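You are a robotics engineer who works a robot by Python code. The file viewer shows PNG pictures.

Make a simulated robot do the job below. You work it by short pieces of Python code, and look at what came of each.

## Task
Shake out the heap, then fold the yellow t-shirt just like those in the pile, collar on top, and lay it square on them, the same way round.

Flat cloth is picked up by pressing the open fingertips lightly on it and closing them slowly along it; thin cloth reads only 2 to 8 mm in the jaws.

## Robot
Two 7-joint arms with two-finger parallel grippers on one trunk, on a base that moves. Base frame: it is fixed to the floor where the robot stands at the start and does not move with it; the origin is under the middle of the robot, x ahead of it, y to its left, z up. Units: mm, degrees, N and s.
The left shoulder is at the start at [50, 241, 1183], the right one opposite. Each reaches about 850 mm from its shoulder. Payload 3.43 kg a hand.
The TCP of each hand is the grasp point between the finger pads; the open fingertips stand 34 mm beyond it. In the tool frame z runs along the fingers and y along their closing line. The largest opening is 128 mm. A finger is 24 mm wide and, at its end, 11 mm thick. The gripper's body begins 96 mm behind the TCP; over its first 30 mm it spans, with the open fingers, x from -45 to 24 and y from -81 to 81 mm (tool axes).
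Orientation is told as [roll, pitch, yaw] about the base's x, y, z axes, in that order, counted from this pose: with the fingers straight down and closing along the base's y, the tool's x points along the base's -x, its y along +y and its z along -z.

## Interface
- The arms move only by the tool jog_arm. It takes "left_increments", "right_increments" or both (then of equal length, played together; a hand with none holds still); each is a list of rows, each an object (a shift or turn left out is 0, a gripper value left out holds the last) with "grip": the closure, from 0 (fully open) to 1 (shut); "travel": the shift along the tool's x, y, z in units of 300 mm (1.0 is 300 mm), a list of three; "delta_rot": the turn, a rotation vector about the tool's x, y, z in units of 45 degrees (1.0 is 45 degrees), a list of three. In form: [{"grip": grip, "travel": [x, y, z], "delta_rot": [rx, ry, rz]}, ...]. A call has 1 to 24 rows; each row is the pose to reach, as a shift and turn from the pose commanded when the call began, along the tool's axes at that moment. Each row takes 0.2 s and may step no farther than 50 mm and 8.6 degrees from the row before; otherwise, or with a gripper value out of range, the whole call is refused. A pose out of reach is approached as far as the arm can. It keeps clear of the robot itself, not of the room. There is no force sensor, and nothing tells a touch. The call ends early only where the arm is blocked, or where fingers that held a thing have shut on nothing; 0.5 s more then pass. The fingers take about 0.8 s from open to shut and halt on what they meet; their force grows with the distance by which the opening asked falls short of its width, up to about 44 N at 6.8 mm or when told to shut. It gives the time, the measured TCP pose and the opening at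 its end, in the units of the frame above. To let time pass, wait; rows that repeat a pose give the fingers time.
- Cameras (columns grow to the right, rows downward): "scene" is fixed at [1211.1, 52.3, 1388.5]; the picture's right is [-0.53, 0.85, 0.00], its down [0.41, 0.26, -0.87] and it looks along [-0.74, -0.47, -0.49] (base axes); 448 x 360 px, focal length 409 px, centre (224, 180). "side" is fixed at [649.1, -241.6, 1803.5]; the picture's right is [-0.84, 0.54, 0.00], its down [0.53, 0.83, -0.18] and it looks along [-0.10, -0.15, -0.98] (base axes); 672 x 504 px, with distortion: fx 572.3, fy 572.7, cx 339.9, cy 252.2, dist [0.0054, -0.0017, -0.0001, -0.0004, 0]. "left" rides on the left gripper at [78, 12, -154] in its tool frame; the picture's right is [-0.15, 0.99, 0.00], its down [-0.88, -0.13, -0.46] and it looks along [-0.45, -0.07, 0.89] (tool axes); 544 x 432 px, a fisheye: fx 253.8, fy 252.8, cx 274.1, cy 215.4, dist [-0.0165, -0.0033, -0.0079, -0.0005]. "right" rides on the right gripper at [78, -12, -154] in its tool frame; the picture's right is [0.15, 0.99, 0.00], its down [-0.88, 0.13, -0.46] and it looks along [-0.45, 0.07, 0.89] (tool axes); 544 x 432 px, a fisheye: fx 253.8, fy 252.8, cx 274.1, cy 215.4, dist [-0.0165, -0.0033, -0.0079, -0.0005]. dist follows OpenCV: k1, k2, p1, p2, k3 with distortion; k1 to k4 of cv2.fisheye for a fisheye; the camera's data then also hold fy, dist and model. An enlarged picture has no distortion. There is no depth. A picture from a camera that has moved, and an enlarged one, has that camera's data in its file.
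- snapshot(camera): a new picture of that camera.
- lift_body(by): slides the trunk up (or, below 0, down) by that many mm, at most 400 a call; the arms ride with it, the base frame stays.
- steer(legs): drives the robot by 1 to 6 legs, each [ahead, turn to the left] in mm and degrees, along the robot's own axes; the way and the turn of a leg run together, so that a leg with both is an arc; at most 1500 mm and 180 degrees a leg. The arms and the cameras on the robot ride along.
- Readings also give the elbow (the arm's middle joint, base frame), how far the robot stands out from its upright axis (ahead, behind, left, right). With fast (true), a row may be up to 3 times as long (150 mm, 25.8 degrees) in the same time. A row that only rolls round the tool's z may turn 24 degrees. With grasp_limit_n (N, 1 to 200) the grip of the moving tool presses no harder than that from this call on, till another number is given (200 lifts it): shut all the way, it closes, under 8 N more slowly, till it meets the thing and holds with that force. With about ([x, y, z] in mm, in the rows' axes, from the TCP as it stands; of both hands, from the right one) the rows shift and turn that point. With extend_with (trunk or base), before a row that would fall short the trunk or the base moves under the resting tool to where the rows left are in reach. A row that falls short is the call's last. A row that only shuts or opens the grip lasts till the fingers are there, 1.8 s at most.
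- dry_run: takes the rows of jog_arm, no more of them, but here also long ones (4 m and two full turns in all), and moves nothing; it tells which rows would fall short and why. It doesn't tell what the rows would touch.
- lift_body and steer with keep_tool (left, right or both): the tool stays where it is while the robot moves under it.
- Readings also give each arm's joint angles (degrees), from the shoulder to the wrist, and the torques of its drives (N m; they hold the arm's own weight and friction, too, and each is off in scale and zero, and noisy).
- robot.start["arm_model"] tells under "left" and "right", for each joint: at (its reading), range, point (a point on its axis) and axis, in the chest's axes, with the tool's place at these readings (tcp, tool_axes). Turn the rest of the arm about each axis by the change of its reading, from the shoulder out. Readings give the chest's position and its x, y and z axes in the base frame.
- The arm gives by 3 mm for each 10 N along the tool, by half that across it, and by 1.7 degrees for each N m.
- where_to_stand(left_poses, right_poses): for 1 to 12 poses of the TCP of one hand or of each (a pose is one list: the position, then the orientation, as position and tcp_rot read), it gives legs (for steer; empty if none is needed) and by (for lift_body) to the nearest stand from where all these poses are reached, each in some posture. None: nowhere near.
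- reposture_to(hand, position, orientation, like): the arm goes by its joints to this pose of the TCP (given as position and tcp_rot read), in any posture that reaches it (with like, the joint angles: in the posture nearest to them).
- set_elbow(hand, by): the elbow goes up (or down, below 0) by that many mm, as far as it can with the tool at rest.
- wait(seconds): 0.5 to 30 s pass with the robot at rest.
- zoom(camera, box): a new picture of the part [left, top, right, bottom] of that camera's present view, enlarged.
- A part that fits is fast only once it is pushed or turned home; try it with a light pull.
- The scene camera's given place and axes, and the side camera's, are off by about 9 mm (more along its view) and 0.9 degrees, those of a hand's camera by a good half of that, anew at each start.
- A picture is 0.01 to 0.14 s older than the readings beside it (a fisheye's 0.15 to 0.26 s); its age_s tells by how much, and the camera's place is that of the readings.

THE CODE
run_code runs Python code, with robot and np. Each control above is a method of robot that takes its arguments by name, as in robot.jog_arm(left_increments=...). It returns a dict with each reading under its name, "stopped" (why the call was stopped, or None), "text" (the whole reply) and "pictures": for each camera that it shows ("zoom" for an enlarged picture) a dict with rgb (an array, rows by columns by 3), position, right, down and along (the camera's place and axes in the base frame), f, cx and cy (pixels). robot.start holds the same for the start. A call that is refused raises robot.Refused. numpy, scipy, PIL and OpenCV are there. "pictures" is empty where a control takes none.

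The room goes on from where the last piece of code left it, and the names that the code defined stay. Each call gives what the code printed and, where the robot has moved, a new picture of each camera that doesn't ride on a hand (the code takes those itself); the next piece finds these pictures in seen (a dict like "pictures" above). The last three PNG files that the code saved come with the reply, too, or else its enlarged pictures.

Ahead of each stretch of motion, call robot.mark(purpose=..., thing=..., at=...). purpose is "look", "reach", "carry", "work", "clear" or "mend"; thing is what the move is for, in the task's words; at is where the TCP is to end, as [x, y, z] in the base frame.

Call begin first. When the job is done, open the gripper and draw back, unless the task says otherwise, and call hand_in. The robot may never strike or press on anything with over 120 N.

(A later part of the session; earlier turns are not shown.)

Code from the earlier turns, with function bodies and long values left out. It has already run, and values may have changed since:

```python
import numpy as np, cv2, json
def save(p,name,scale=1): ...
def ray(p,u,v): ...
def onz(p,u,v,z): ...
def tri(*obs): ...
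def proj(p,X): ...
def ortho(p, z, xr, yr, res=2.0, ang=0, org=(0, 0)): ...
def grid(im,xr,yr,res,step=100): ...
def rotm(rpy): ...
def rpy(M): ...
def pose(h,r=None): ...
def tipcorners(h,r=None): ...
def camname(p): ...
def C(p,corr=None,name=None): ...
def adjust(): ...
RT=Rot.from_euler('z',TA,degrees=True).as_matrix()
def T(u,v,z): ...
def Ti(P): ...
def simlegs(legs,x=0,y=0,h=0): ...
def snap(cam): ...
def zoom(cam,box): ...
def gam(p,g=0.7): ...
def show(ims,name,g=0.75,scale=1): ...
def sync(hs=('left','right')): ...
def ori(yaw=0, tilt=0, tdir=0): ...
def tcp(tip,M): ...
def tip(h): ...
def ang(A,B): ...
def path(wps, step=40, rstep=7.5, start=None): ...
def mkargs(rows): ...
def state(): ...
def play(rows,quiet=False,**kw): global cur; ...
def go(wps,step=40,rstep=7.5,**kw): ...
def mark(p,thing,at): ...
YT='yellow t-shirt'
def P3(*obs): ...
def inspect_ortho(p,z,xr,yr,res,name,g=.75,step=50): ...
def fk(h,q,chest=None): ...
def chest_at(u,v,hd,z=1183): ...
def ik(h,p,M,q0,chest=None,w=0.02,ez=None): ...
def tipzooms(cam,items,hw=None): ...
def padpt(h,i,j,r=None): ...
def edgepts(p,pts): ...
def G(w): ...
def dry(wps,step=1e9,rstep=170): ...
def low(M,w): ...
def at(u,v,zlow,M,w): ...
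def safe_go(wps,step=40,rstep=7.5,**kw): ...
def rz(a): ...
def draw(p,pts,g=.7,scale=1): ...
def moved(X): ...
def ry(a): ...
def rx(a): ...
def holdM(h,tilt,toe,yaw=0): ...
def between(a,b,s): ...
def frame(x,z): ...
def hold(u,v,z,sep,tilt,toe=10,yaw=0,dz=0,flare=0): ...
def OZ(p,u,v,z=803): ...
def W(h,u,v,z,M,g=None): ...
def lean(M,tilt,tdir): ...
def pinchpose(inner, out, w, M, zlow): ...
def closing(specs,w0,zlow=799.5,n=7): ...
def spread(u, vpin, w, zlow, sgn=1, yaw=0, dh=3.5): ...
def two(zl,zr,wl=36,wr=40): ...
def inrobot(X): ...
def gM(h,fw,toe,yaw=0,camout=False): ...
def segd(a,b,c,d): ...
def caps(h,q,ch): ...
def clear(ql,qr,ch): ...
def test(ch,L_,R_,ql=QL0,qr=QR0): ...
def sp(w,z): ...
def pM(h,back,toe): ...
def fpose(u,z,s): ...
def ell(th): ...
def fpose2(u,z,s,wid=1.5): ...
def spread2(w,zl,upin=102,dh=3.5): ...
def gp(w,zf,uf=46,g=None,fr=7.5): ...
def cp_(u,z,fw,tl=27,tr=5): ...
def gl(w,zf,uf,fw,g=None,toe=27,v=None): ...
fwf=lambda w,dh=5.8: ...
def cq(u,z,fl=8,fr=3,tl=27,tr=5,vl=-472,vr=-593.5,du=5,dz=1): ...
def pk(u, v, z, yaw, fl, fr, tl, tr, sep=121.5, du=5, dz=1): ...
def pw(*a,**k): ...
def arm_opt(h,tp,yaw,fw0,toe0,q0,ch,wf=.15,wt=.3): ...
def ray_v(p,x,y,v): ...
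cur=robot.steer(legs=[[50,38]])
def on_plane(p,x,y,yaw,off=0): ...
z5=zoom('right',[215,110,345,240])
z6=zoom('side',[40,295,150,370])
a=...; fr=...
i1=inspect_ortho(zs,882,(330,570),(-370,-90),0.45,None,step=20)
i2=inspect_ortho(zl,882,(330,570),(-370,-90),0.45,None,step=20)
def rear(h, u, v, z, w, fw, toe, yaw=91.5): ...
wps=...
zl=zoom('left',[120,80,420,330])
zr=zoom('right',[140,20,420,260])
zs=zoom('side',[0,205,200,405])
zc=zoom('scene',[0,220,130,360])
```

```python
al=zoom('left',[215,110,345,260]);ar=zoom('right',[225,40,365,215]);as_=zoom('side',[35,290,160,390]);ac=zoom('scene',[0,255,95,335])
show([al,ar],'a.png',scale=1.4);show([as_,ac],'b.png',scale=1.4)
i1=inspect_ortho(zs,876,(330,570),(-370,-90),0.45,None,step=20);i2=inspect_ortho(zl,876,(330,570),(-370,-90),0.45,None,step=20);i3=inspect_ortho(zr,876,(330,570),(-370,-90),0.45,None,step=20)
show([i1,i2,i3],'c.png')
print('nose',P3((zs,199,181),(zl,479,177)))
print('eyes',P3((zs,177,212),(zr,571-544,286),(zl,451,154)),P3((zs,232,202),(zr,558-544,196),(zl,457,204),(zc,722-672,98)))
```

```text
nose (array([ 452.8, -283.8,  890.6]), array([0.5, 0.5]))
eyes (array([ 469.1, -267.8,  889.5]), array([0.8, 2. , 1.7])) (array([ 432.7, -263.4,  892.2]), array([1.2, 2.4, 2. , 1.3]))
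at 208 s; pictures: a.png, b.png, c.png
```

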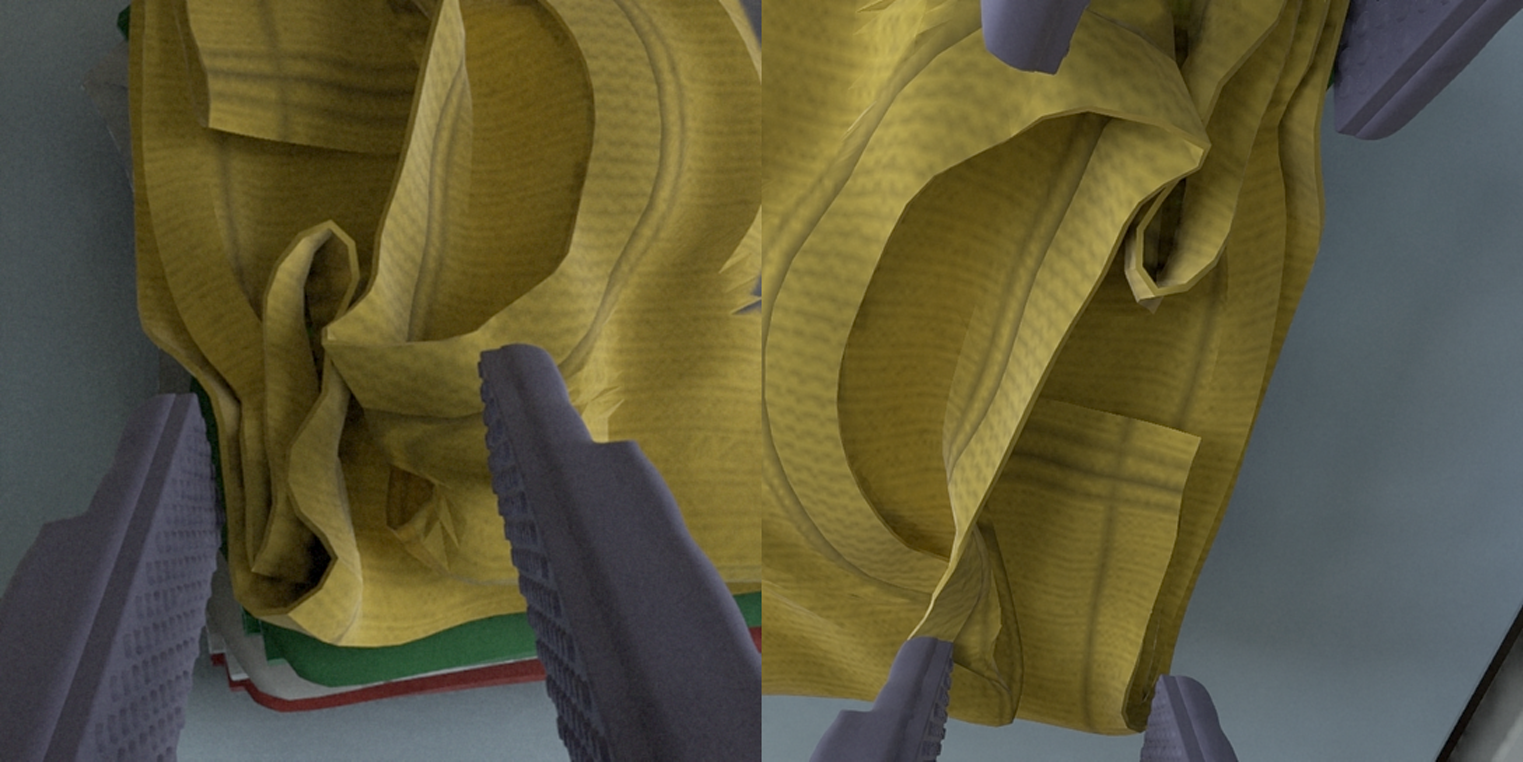

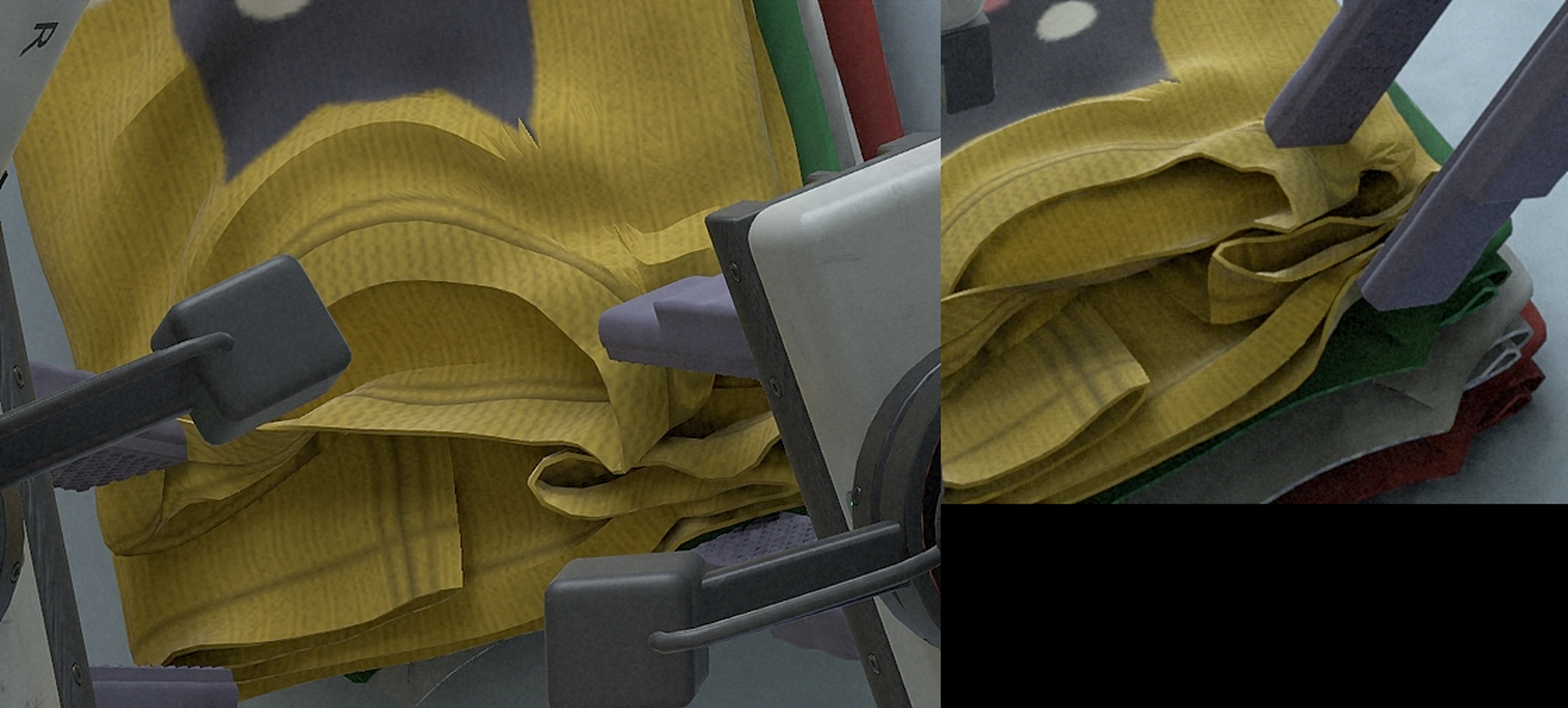

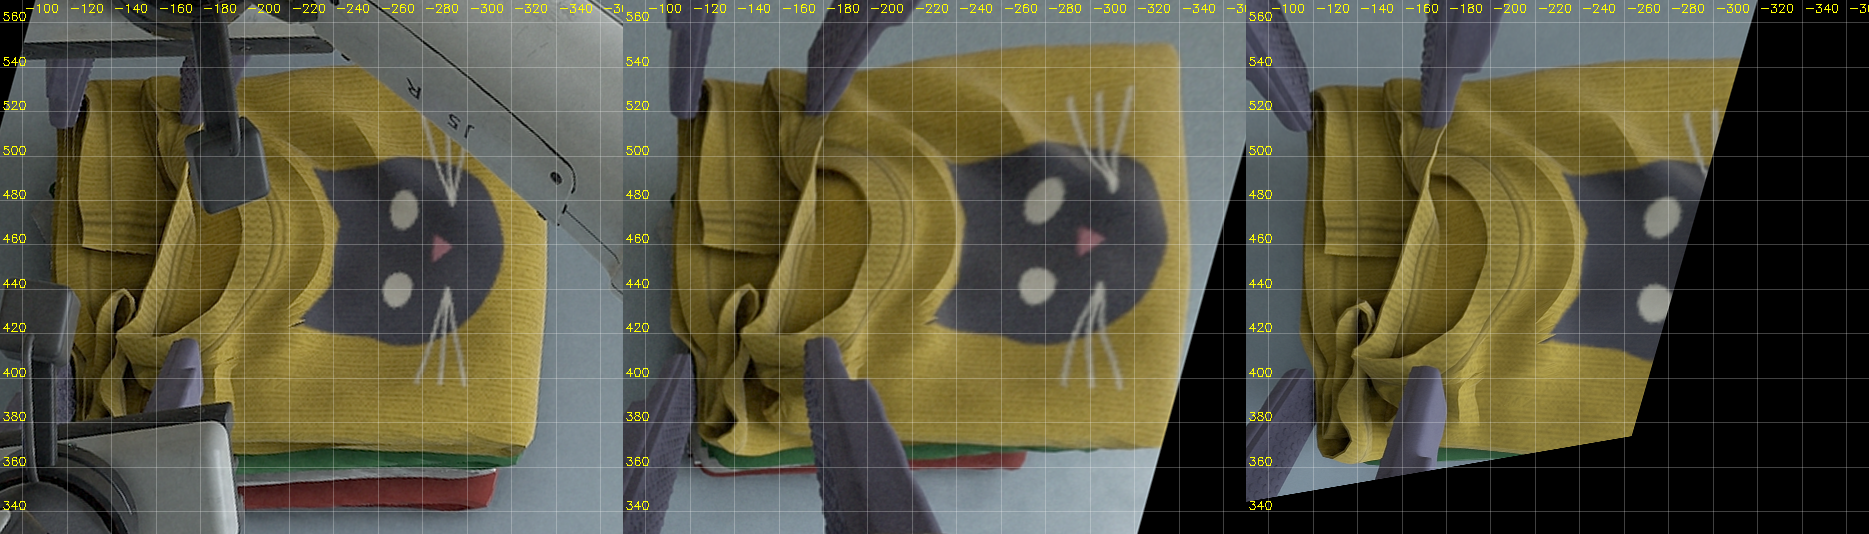

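```python
k=1.4
def A(n,x,y): return {'l':(al,x/k,y/k),'r':(ar,(x-762)/k,y/k),'s':(as_,x/k,y/k),'c':(ac,(x-941)/k,y/k)}[n]
print('near neck',P3(A('l',328,340),A('r',1207,150),A('s',622,470),A('c',1296,228)))
print('far shoulder',P3(A('r',1012,720),A('s',120,555),(zl,277,67)))
print('far neck',P3(A('r',935,605),(zl,316,110)))
print('hem flap far corner',P3(A('l',208,125),A('r',1200,437),A('s',461,587),A('c',1147,383)))
print('far hem corner',P3(A('r',1135,728),A('s',150,665),(zl,233,68)))
print('near hem loop',P3(A('l',331,222),A('r',1143,295),A('s',535,480),A('c',1215,255)))
print('near hem corner',P3(A('l',285,612),(zr,922-544,60)))
print('front collar mid',P3(A('l',594,130),A('r',845,370),A('s',430,282)))
print('back collar mid',P3(A('l',410,130),A('r',1035,385),A('s',450,438)))
print('near ear',P3(A('l',738,312),A('r',875,5),A('s',520,120),A('c',1165,80)))
al2=zoom('left',[225,190,300,265]);ar2=zoom('right',[285,35,365,115]);ac2=zoom('scene',[40,262,95,310]);al3=zoom('left',[235,105,305,175])
show([al2,ar2],'a.png',0.65,scale=1.3);show([ac2,al3],'b.png',0.65,scale=1.3)
```

```text
near neck (array([ 412.1, -139.8,  893.7]), array([1.1, 1.5, 0.7, 0.7]))
far shoulder (array([ 526.5, -152.7,  886.4]), array([1.1, 0.8, 0.3]))
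far neck (array([ 496.4, -173.6,  889.7]), array([0.7, 0.7]))
hem flap far corner (array([ 457.1, -125.8,  880.1]), array([1. , 1.9, 0.4, 0.8]))
far hem corner (array([ 521.5, -125.1,  889.1]), array([2.1, 2.8, 0.8]))
near hem loop (array([ 432.2, -143.4,  893.4]), array([1.9, 1.2, 0.7, 0.1]))
near hem corner (array([ 369.6, -129.6,  892.6]), array([0.7, 0.7]))
front collar mid (array([ 452. , -194. ,  888.5]), array([2.2, 1.8, 3.9]))
back collar mid (array([ 449.3, -158.4,  892.7]), array([1.6, 1.4, 1.1]))
near ear (array([ 412.9, -205.5,  904.6]), array([ 1.3, 19.3, 15.3,  8.9]))
at 208 s; pictures: a.png, b.png
```

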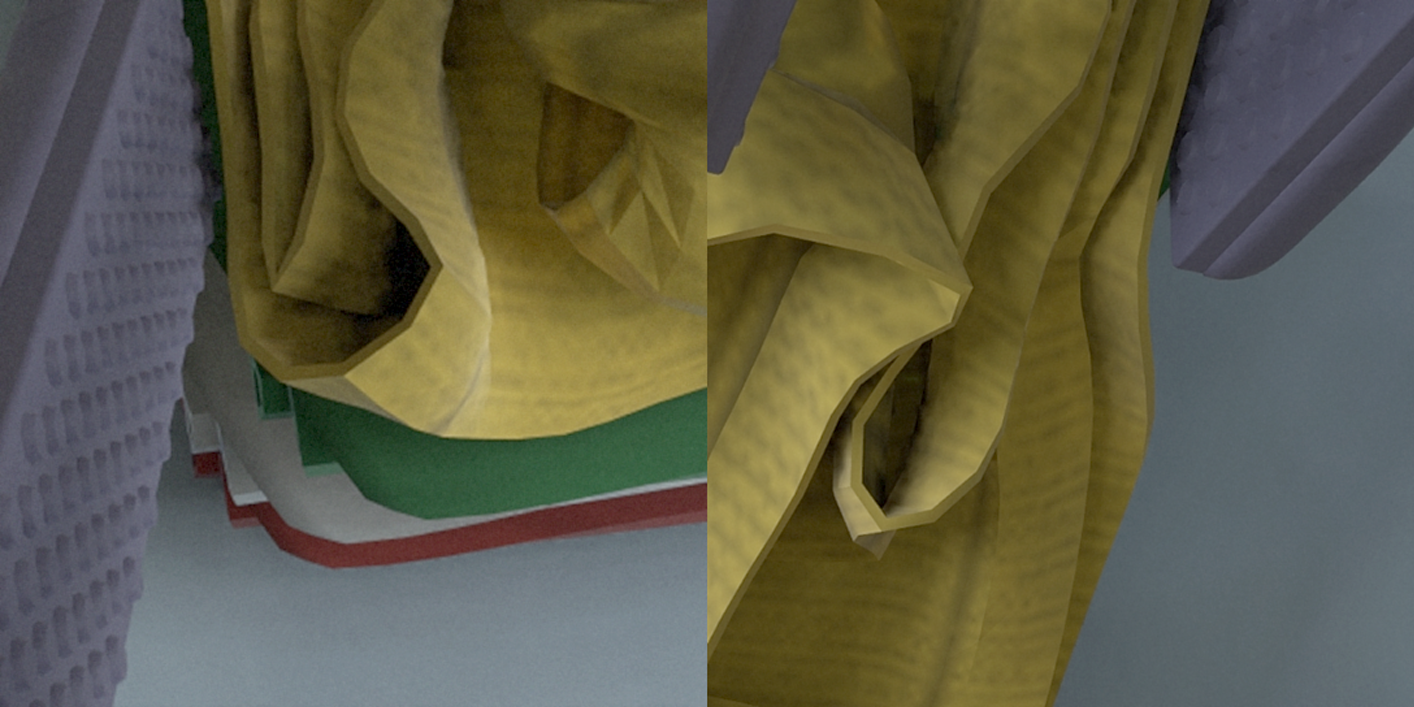

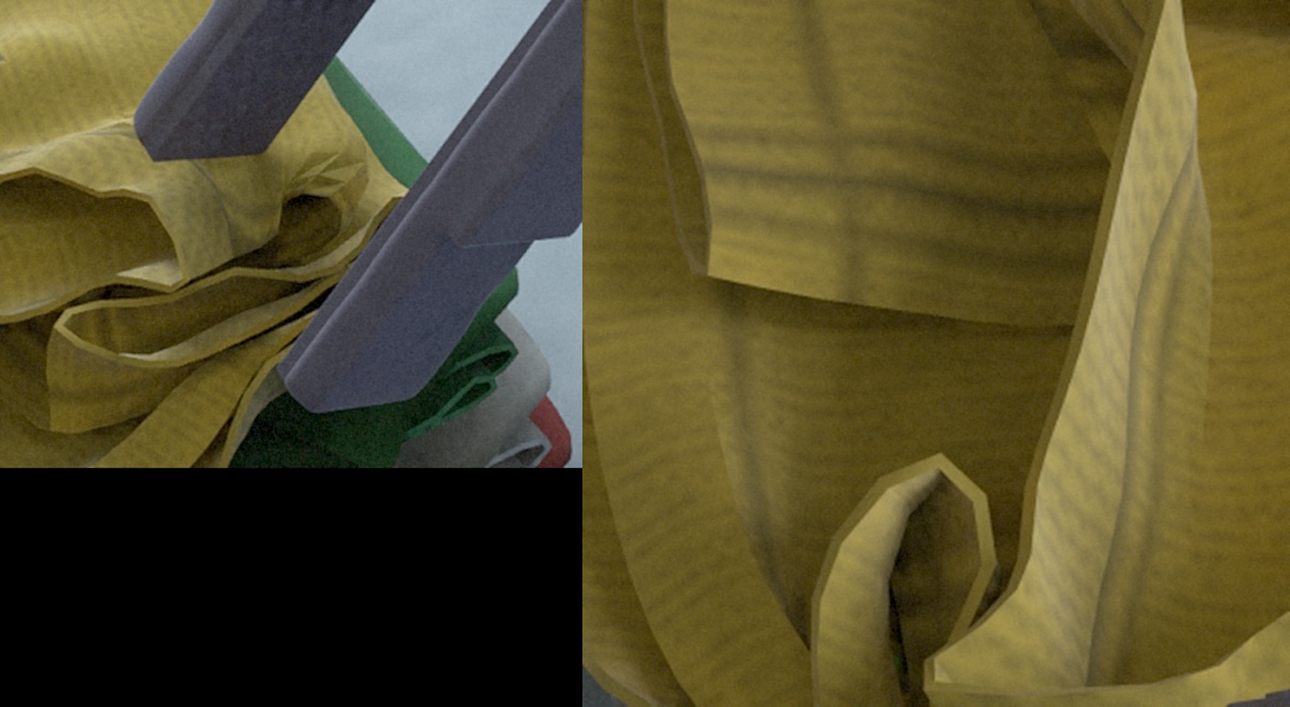

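```python
c2=chest_at(-191.3,-310.3,32.3,1182)
def two(v,zl,zr,w,fw,ul=392,ur=511,tl=31,tr=-7,fl=None,g=None):
    o={**rear('left',ul,v,zl,w,fw if fl is None else fl,tl,90),**rear('right',ur,v,zr,w,fw,tr,90)}
    if g is not None: o={h:(o[h][0],o[h][1],g) for h in o}
    return o
def chk(wp):
    ql=np.array(cur['left_joint angles']);qr=np.array(cur['right_joint angles'])
    f=lambda h:(tuple(Ti(wp[h][0]+34*wp[h][1][:,2])),wp[h][1])
    print(test(c2,f('left'),f('right'),ql,qr))
up=[{**rear('left',399,-168,900,52,-12,35),**rear('right',520.5,-168,897,52,1,-10)},
    two(-172,914,908,46,0,397,518,34,-9,fl=-6),two(-199,910,905,12,-3),dict(two(-199,877,872,12,-4),n=3)]
sw=[two(-199,877,872,w,-4) for w in (22,32,42,52,62,72,80,88)]
for wp in up+sw[-1:]: chk(wp)
t=dry(up+sw,40,7.5)
```

```text
('L', [95, -3, -111, 69, -98, 39, 54], 0, 'R', [94, 12, -112, 31, -77, 75, -131], 0, 'elbv', -361, 'clr', [20.0, 4.0, 4.0])
('L', [94, -5, -106, 68, -102, 48, 52], 0, 'R', [94, 12, -108, 29, -80, 79, -131], 0, 'elbv', -361, 'clr', [8.0, 4.0, 4.0])
('L', [94, -14, -105, 63, -101, 54, 52], 0, 'R', [94, 20, -105, 41, -84, 82, -127], 0, 'elbv', -402, 'clr', [-0.0, 4.0, 4.0])
('L', [95, -15, -113, 61, -97, 47, 54], 0, 'R', [94, 17, -117, 38, -75, 76, -129], 0, 'elbv', -388, 'clr', [-0.0, 4.0, 4.0])
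('L', [95, -10, -113, 64, -96, 45, 51], 0, 'R', [89, 3, -120, 14, -69, 80, -138], 1, 'elbv', -322, 'clr', [-1.0, 4.0, 4.0])
every row is in reach
at 208 s; pictures: scene, side
```

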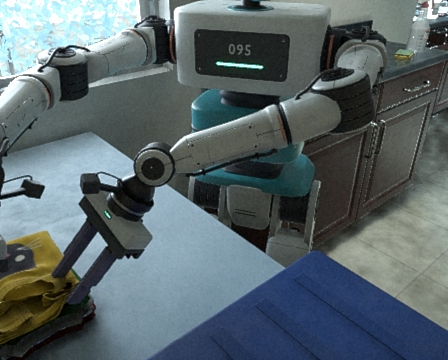

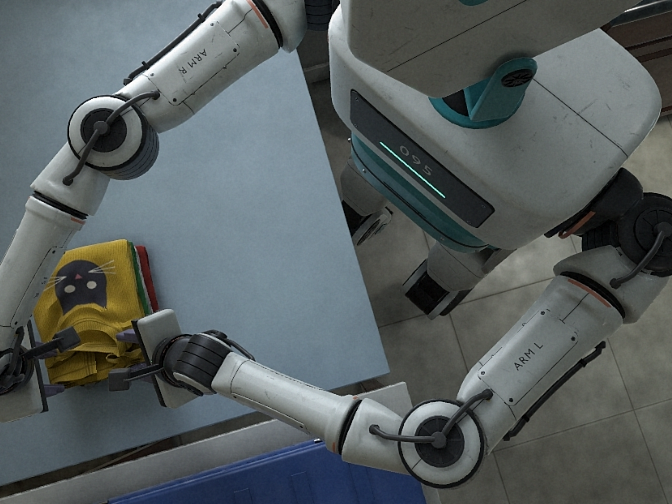

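```python
def two(v,zl,zr,w,fl=-7,fr=1,ul=393,ur=513,tl=36,tr=-6,g=None,wr=None,vr=None):
    o={**rear('left',ul,v,zl,w,fl,tl,90),**rear('right',ur,v if vr is None else vr,zr,w if wr is None else wr,fr,tr,90)}
    if g is not None: o={h:(o[h][0],o[h][1],g) for h in o}
    return o
up=[two(-168,900,897,52,-14,1,399,520.5,36,-9),two(-172,916,908,46,-9,1,397,518,36,-8),two(-199,911,905,12),dict(two(-199,878,873,12),n=3)]
ws=(22,32,42,52,62,72,80,88)
sw=[two(-199,878,873-5*(w-12)/76,w) for w in ws]
for wp in up+sw[-1:]: chk(wp)
t=dry(up+sw,40,7.5)
```

```text
('L', [95, -2, -112, 70, -96, 36, 52], 0, 'R', [93, 9, -114, 25, -74, 76, -133], 0, 'elbv', -350, 'clr', [25.0, 4.0, 4.0])
('L', [94, -3, -107, 71, -103, 44, 55], 0, 'R', [94, 12, -108, 28, -78, 79, -132], 0, 'elbv', -361, 'clr', [21.0, 4.0, 4.0])
('L', [95, -9, -107, 70, -107, 48, 61], 0, 'R', [94, 23, -104, 43, -82, 80, -128], 0, 'elbv', -419, 'clr', [23.0, 4.0, 4.0])
('L', [95, -11, -114, 68, -106, 41, 64], 0, 'R', [94, 22, -114, 42, -75, 74, -129], 0, 'elbv', -412, 'clr', [22.0, 4.0, 4.0])
('L', [95, -7, -115, 70, -105, 39, 61], 0, 'R', [93, 10, -122, 26, -63, 74, -135], 0, 'elbv', -355, 'clr', [22.0, 4.0, 4.0])
every row is in reach
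at 208 s; pictures: scene, side
```

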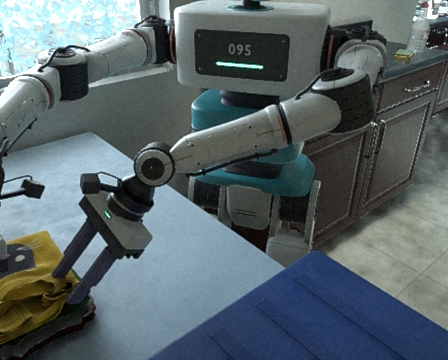

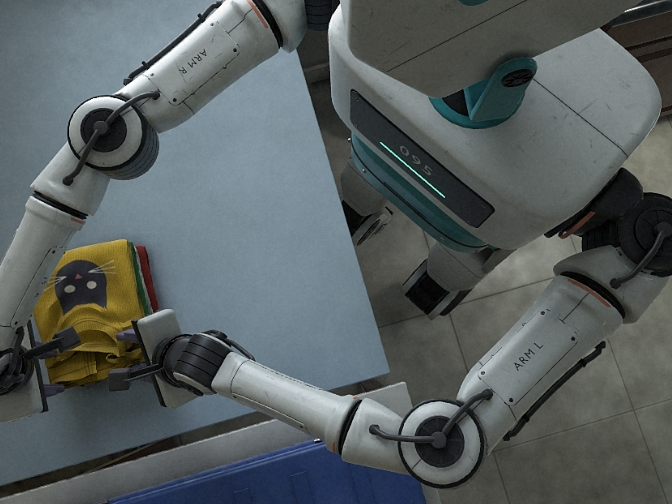

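```python
mark('work',YT,up[-1]['right'][0])
print(safe_go([up[0],up[1],dict(up[2],n=3)]))
def looks(zz=878):
    global zl,zr,zs,zc
    zl=zoom('left',[110,70,410,330]);zr=zoom('right',[150,20,430,270]);zs=zoom('side',[0,205,200,405]);zc=zoom('scene',[0,220,130,360])
    show([zl,zr],'a.png',scale=1.3);show([zs,zc],'b.png',scale=1.3)
    show([inspect_ortho(p,zz,(330,570),(-360,-80),0.45,None,step=20) for p in(zs,zl,zr)],'c.png')
looks()
```

```text
left tip(uvz) [ 392.6 -194.   910. ] err [-0.4 -0.9 -0.3] 0.1 w 12.0 q [97, -10, -110, 70, -105, 45, 62] elb [15, 20, 1213]
right tip(uvz) [ 512.3 -193.6  905.2] err [-0.8 -0.7  0.1] 0.3 w 12.2 q [92, 24, -98, 44, -88, 82, -128] elb [283, -422, 1190]
t 209.6 chest [-191.4 -310.4 1182.4]
True
at 210 s; pictures: scene, side, a.png, b.png, c.png
```

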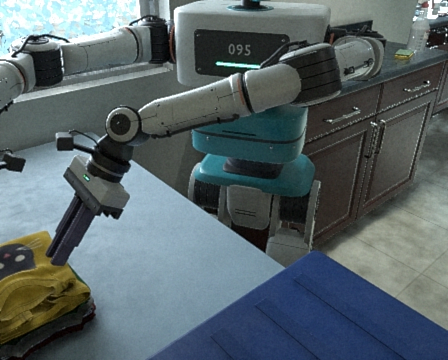

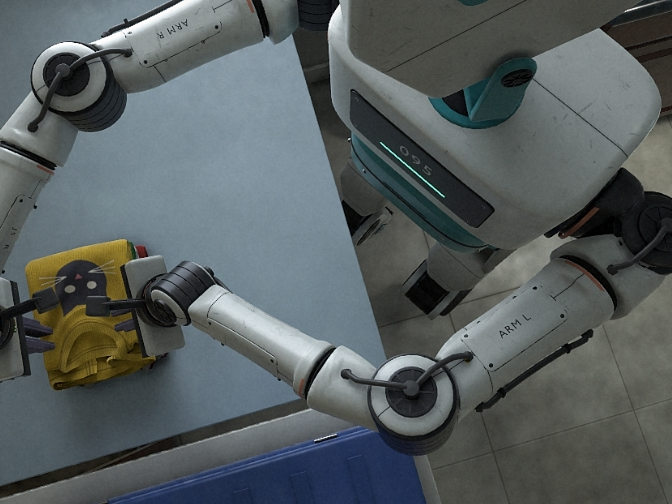

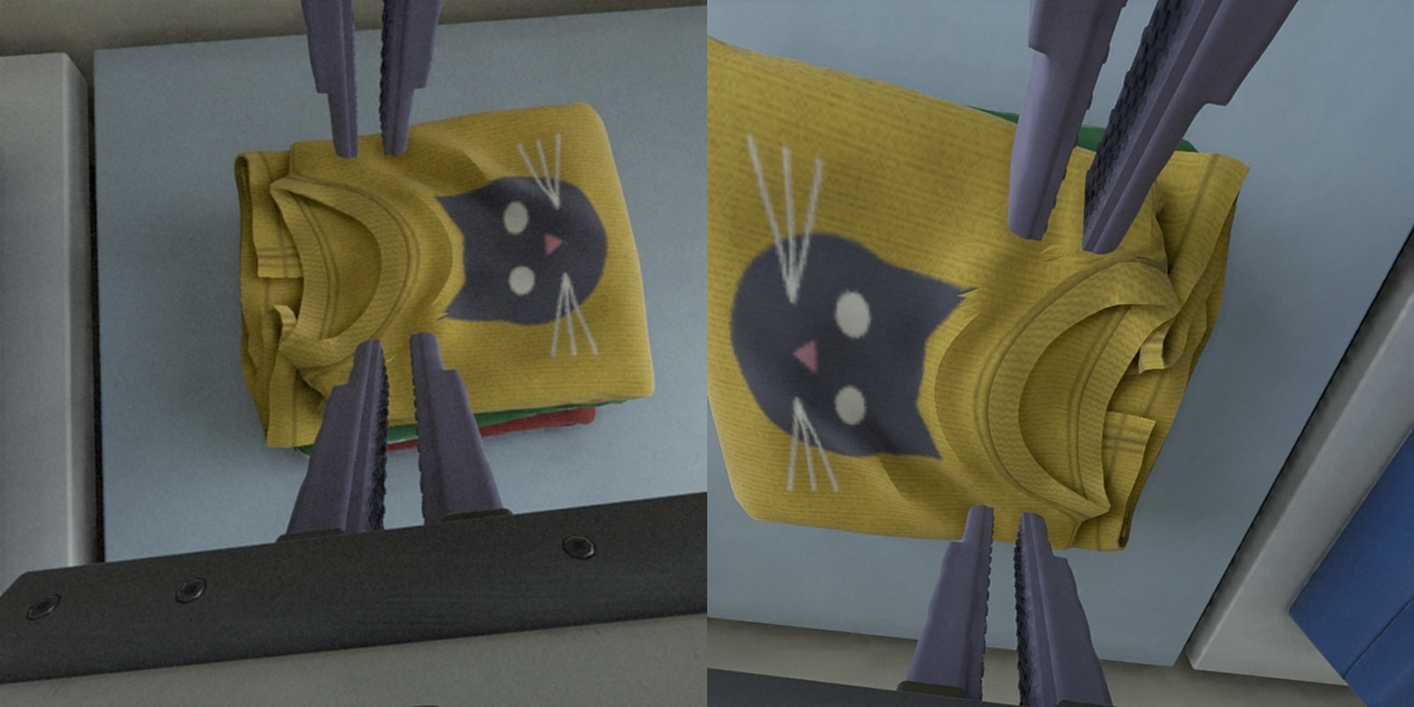

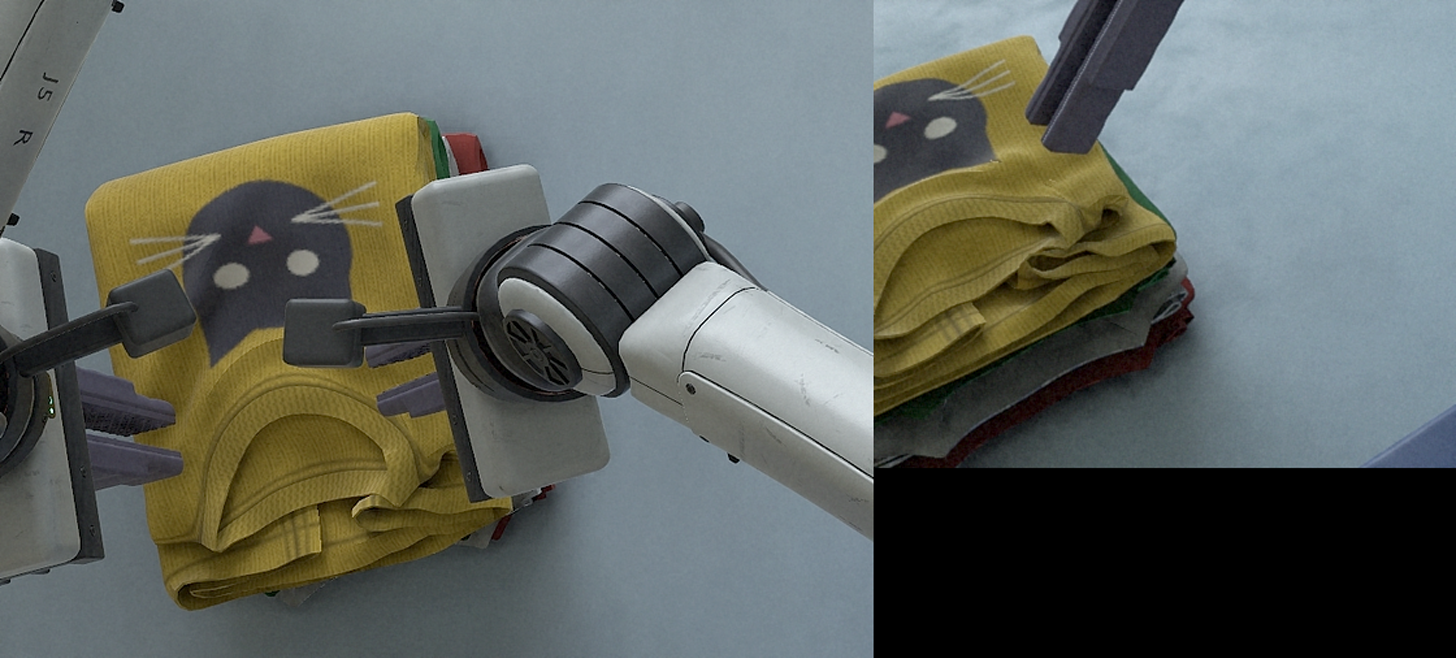

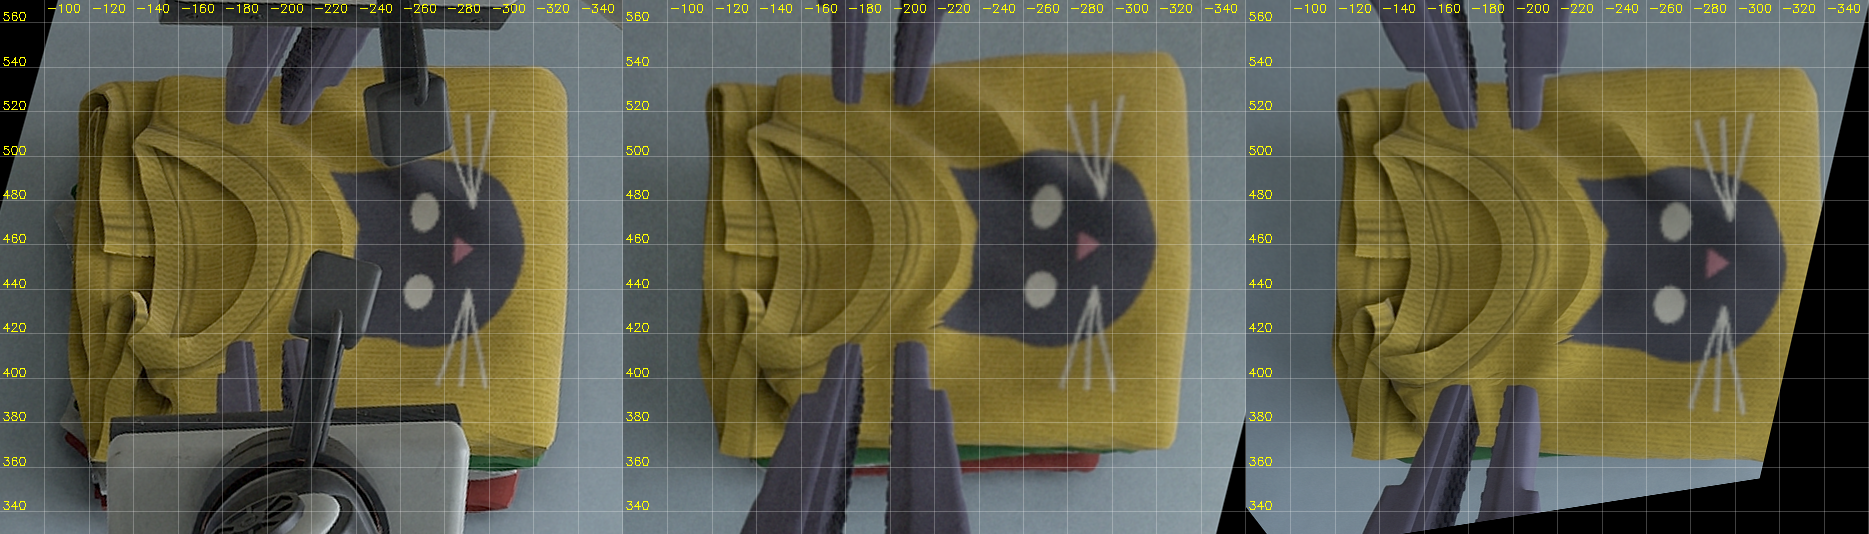

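```python
al=zoom('left',[180,125,270,215]);al2=zoom('left',[185,185,275,275]);ar=zoom('right',[295,155,385,245]);ar2=zoom('right',[310,65,400,155]);as_=zoom('side',[40,325,160,400]);ac=zoom('scene',[0,262,95,340])
show([al,ar],'a.png',0.65,scale=1.3);show([al2,ar2],'b.png',0.65,scale=1.3);show([as_,ac],'c.png',0.65,scale=1.3)
```

```text
at 210 s; pictures: a.png, b.png, c.png
```

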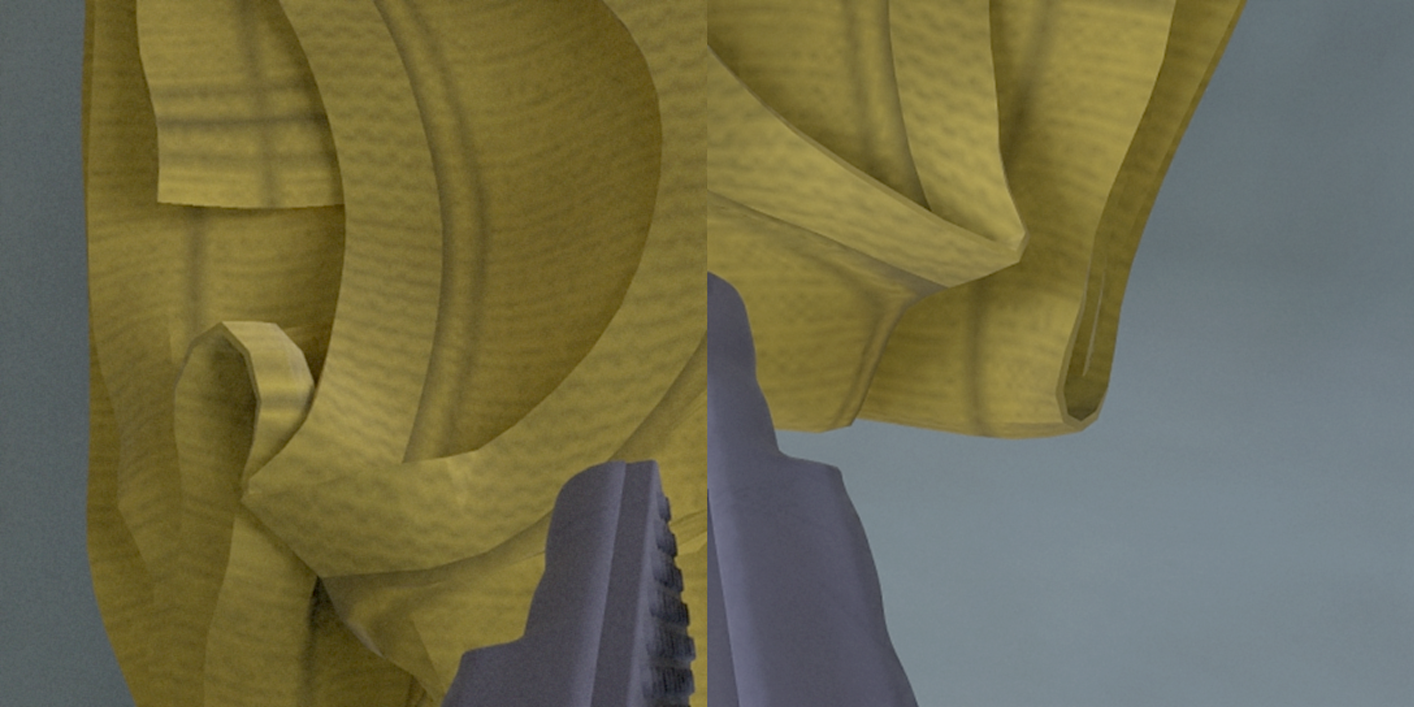

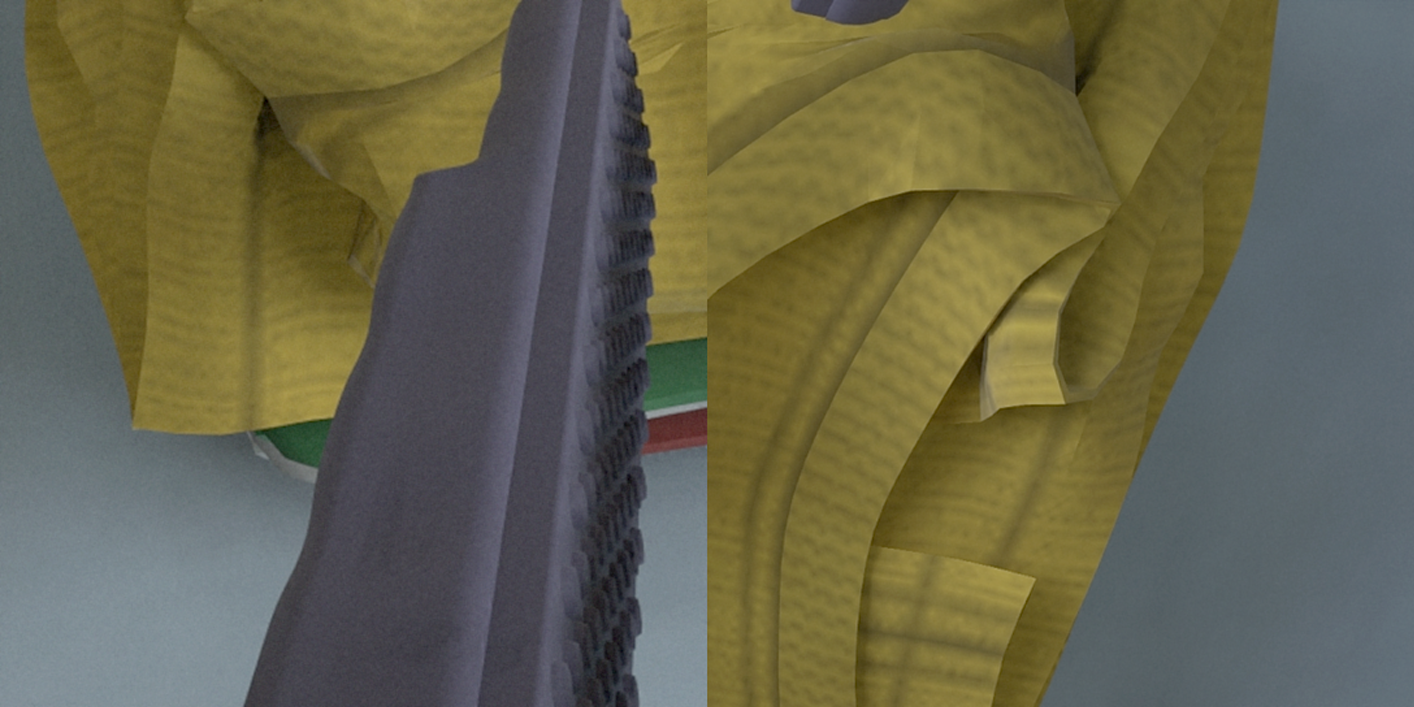

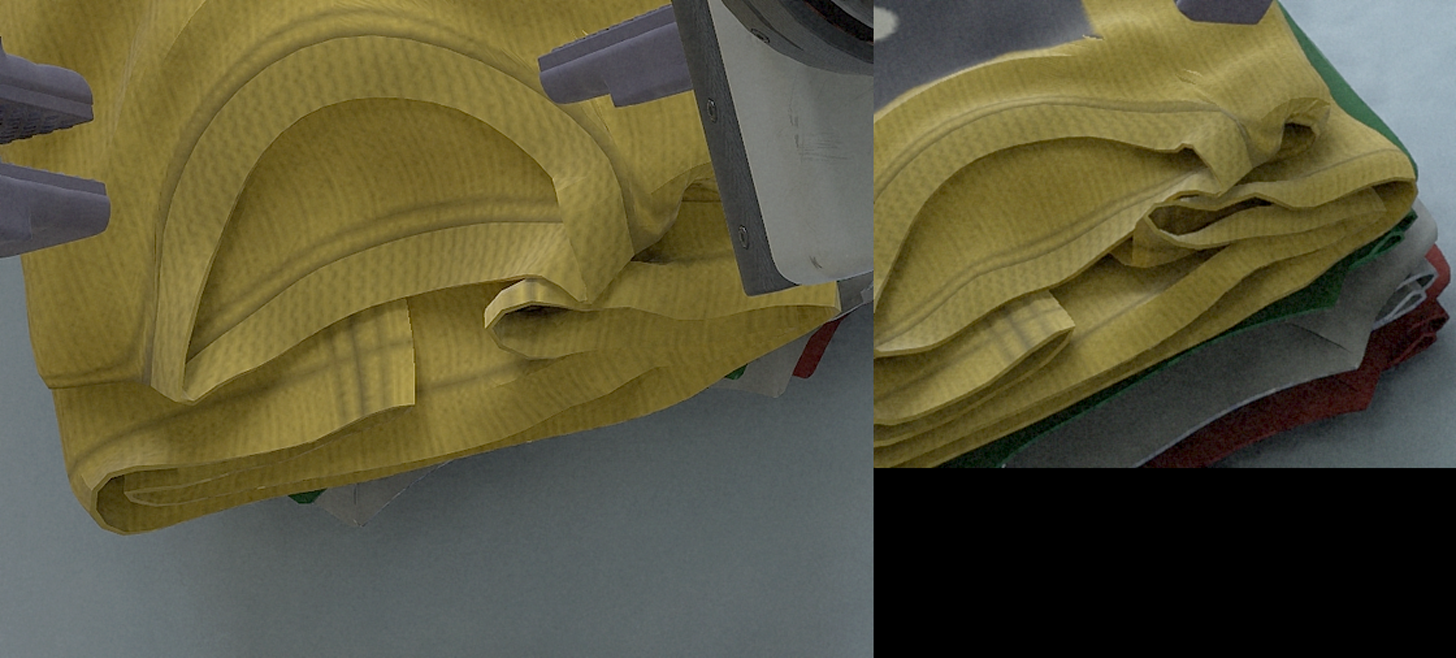

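```python
k=1.3
def A(p,x,y,off=0): return (p,(x-off)/k,y/k)
print('near neck',P3(A(al,245,492),A(ar2,1114,208,707),A(as_,587,301),A(ac,1222,192,874)))
print('near band/shoulder',P3(A(al,322,578),A(ar2,1076,92,707),A(as_,634,258),A(ac,1254,165,874)))
print('near shoulder corner',P3(A(al2,352,262),A(ac,1322,125,874)))
print('near hem corner',P3(A(al2,135,428),A(ac,1413,182,874),A(as_,836,308),A(zr,1249,168,707)))
print('far neck',P3(A(ar,1025,245,707),A(as_,188,402),A(zl,271,186)))
print('far band/shoulder',P3(A(ar,946,288,707),A(as_,152,385),A(zl,287,176)))
print('far shoulder corner',P3(A(ar,850,426,707),A(as_,52,387),A(zl,292,145)))
print('far hem top',P3(A(ar,1060,400,707),A(as_,100,478),A(zl,246,154)))
print('far hem bottom',P3(A(ar,1108,385,707),A(as_,135,532),A(zl,234,165)))
print('flap corner',P3(A(al,159,202),A(ar2,1034,578,707),A(as_,414,404),A(ac,1074,326,874)))
print('loop top',P3(A(al,275,322),A(ar2,985,410,707),A(as_,500,290)))
print('hem stitch x far flap',P3(A(al,272,205),A(ar2,932,556,707),A(as_,411,345)))
```

```text
near neck (array([ 411.9, -137.3,  888.4]), array([1.7, 2.3, 0.6, 0.2]))
near band/shoulder (array([ 401.1, -144.7,  885.3]), array([1.3, 2.3, 1.3, 0.5]))
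near shoulder corner (array([ 380.6, -151. ,  882.9]), array([1.6, 1.6]))
near hem corner (array([ 365.2, -123.2,  872.6]), array([1.7, 0.3, 0.9, 2.4]))
far neck (array([ 499.8, -139.5,  889. ]), array([2. , 0.8, 1.7]))
far band/shoulder (array([ 509.3, -146.2,  883.4]), array([1.6, 1.2, 1.8]))
far shoulder corner (array([ 532.8, -151.2,  878.6]), array([1.3, 0.3, 1.1]))
far hem top (array([ 520.7, -128.3,  888.2]), array([2.6, 0.8, 1.9]))
far hem bottom (array([ 524.1, -117.1,  874.8]), array([2.1, 1.7, 2.8]))
flap corner (array([ 456.9, -126.9,  877.2]), array([1.3, 2.1, 0.8, 0.3]))
loop top (array([ 434. , -143.8,  884.6]), array([3.4, 1.7, 2.5]))
hem stitch x far flap (array([ 457.7, -140.4,  870.9]), array([1.4, 2.3, 0.9]))
at 210 s; pictures: none, as the robot has not moved
```

```python
def two(v,zl,zr,w,fl=2,fr=6,ul=398,ur=516,tl=36,tr=-4,g=None,wr=None,vr=None):
    o={**rear('left',ul,v,zl,w,fl,tl,90),**rear('right',ur,v if vr is None else vr,zr,w if wr is None else wr,fr,tr,90)}
    if g is not None: o={h:(o[h][0],o[h][1],g) for h in o}
    return o
ap=[dict(two(-174,903,898,36),n=3),dict(two(-173,877,872,36),n=3)]
cl=[two(-173,877+d,872+d*2,w) for w,d in ((30,0),(24,0.3),(18,.6),(12,1),(7,1))]
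pu=[two(-168,890,886,6,g=1.),two(-148,893,889,6,ul=388,ur=518,g=1.),two(-148,882,878,6,ul=388,ur=518,g=1.),two(-148,884,880,44,ul=388,ur=518)]
for wp in ap+cl[-1:]+pu: chk(wp)
t=dry(ap+cl+pu,40,7.5)
```

```text
('L', [95, -10, -108, 68, -111, 52, 58], 0, 'R', [94, 16, -110, 30, -71, 77, -135], 0, 'elbv', -382, 'clr', [22.0, 4.0, 4.0])
('L', [95, -12, -114, 67, -109, 47, 61], 0, 'R', [93, 14, -119, 28, -62, 72, -137], 0, 'elbv', -374, 'clr', [22.0, 4.0, 4.0])
('L', [95, -14, -114, 66, -109, 48, 62], 0, 'R', [94, 18, -116, 35, -66, 72, -135], 0, 'elbv', -396, 'clr', [22.0, 4.0, 4.0])
('L', [95, -12, -111, 67, -110, 50, 60], 0, 'R', [94, 18, -113, 33, -68, 74, -135], 0, 'elbv', -393, 'clr', [22.0, 4.0, 4.0])
('L', [95, -7, -110, 72, -112, 51, 60], 0, 'R', [92, 10, -115, 21, -64, 76, -139], 0, 'elbv', -355, 'clr', [34.0, 4.0, 4.0])
('L', [95, -8, -112, 71, -112, 49, 62], 0, 'R', [91, 10, -119, 20, -60, 75, -140], 0, 'elbv', -352, 'clr', [34.0, 4.0, 4.0])
('L', [95, -5, -112, 72, -112, 49, 60], 0, 'R', [87, 4, -96, 8, -82, 79, -143], 5, 'elbv', -321, 'clr', [30.0, 4.0, 4.0])
right hand would fall short: row 15 (row 15: joint 4 at its end (1 is at the shoulder); short by 11.0 mm and 0.0 degrees; no clear posture reaches the last pose from here; it does with the base 100.0 mm ahead and 0.0 to the left; it does with the tool turned by [7.0, -13.0, 0.0] degrees about the base axes; with extend_with the robot looks for a place from which the rows are in reach)
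at 210 s; pictures: scene, side
```

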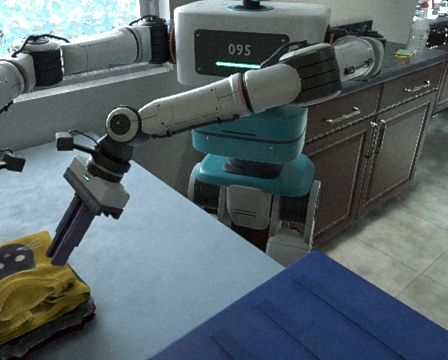

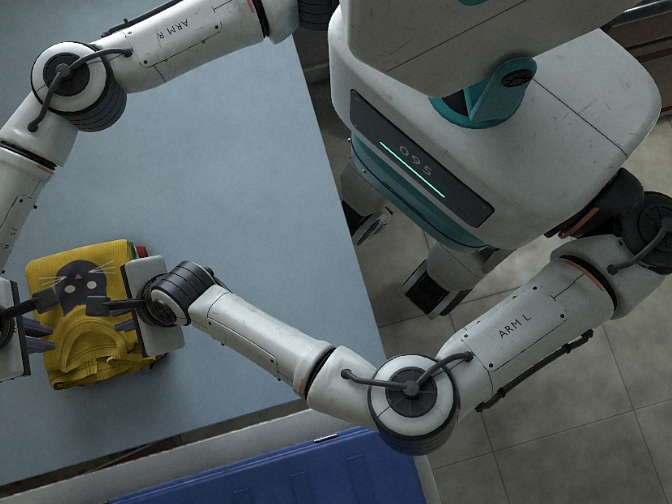

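```python
K=dict(ul=395,ur=520,tr=-6)
ap=[dict(two(-173,903,898,32,wr=30,**K),n=3),dict(two(-173,877,872,32,wr=30,**K),n=3)]
mark('reach',YT,ap[-1]['right'][0])
print(safe_go(ap))
al=zoom('left',[210,120,340,250]);ar=zoom('right',[215,110,345,240]);as_=zoom('side',[30,315,160,400]);ac=zoom('scene',[0,262,95,340])
al2=zoom('left',[225,50,325,150]);ar2=zoom('right',[240,15,360,135])
show([al,ar],'a.png',0.65,scale=1.2);show([al2,ar2],'b.png',0.65,scale=1.2);show([as_,ac],'c.png',0.65,scale=1.2)
```

```text
left tip(uvz) [ 394.8 -157.6  878.8] err [-0.2 -0.5  1.3] 0.1 w 32.1 q [96, -11, -115, 68, -109, 47, 62] elb [18, 13, 1204]
right tip(uvz) [ 519.3 -159.   875.2] err [-0.6 -0.9  1.6] 0.1 w 30.2 q [88, 18, -96, 33, -86, 76, -132] elb [275, -393, 1169]
t 211.0 chest [-191.7 -310.5 1182.6]
True
at 213 s; pictures: scene, side, a.png, b.png, c.png
```

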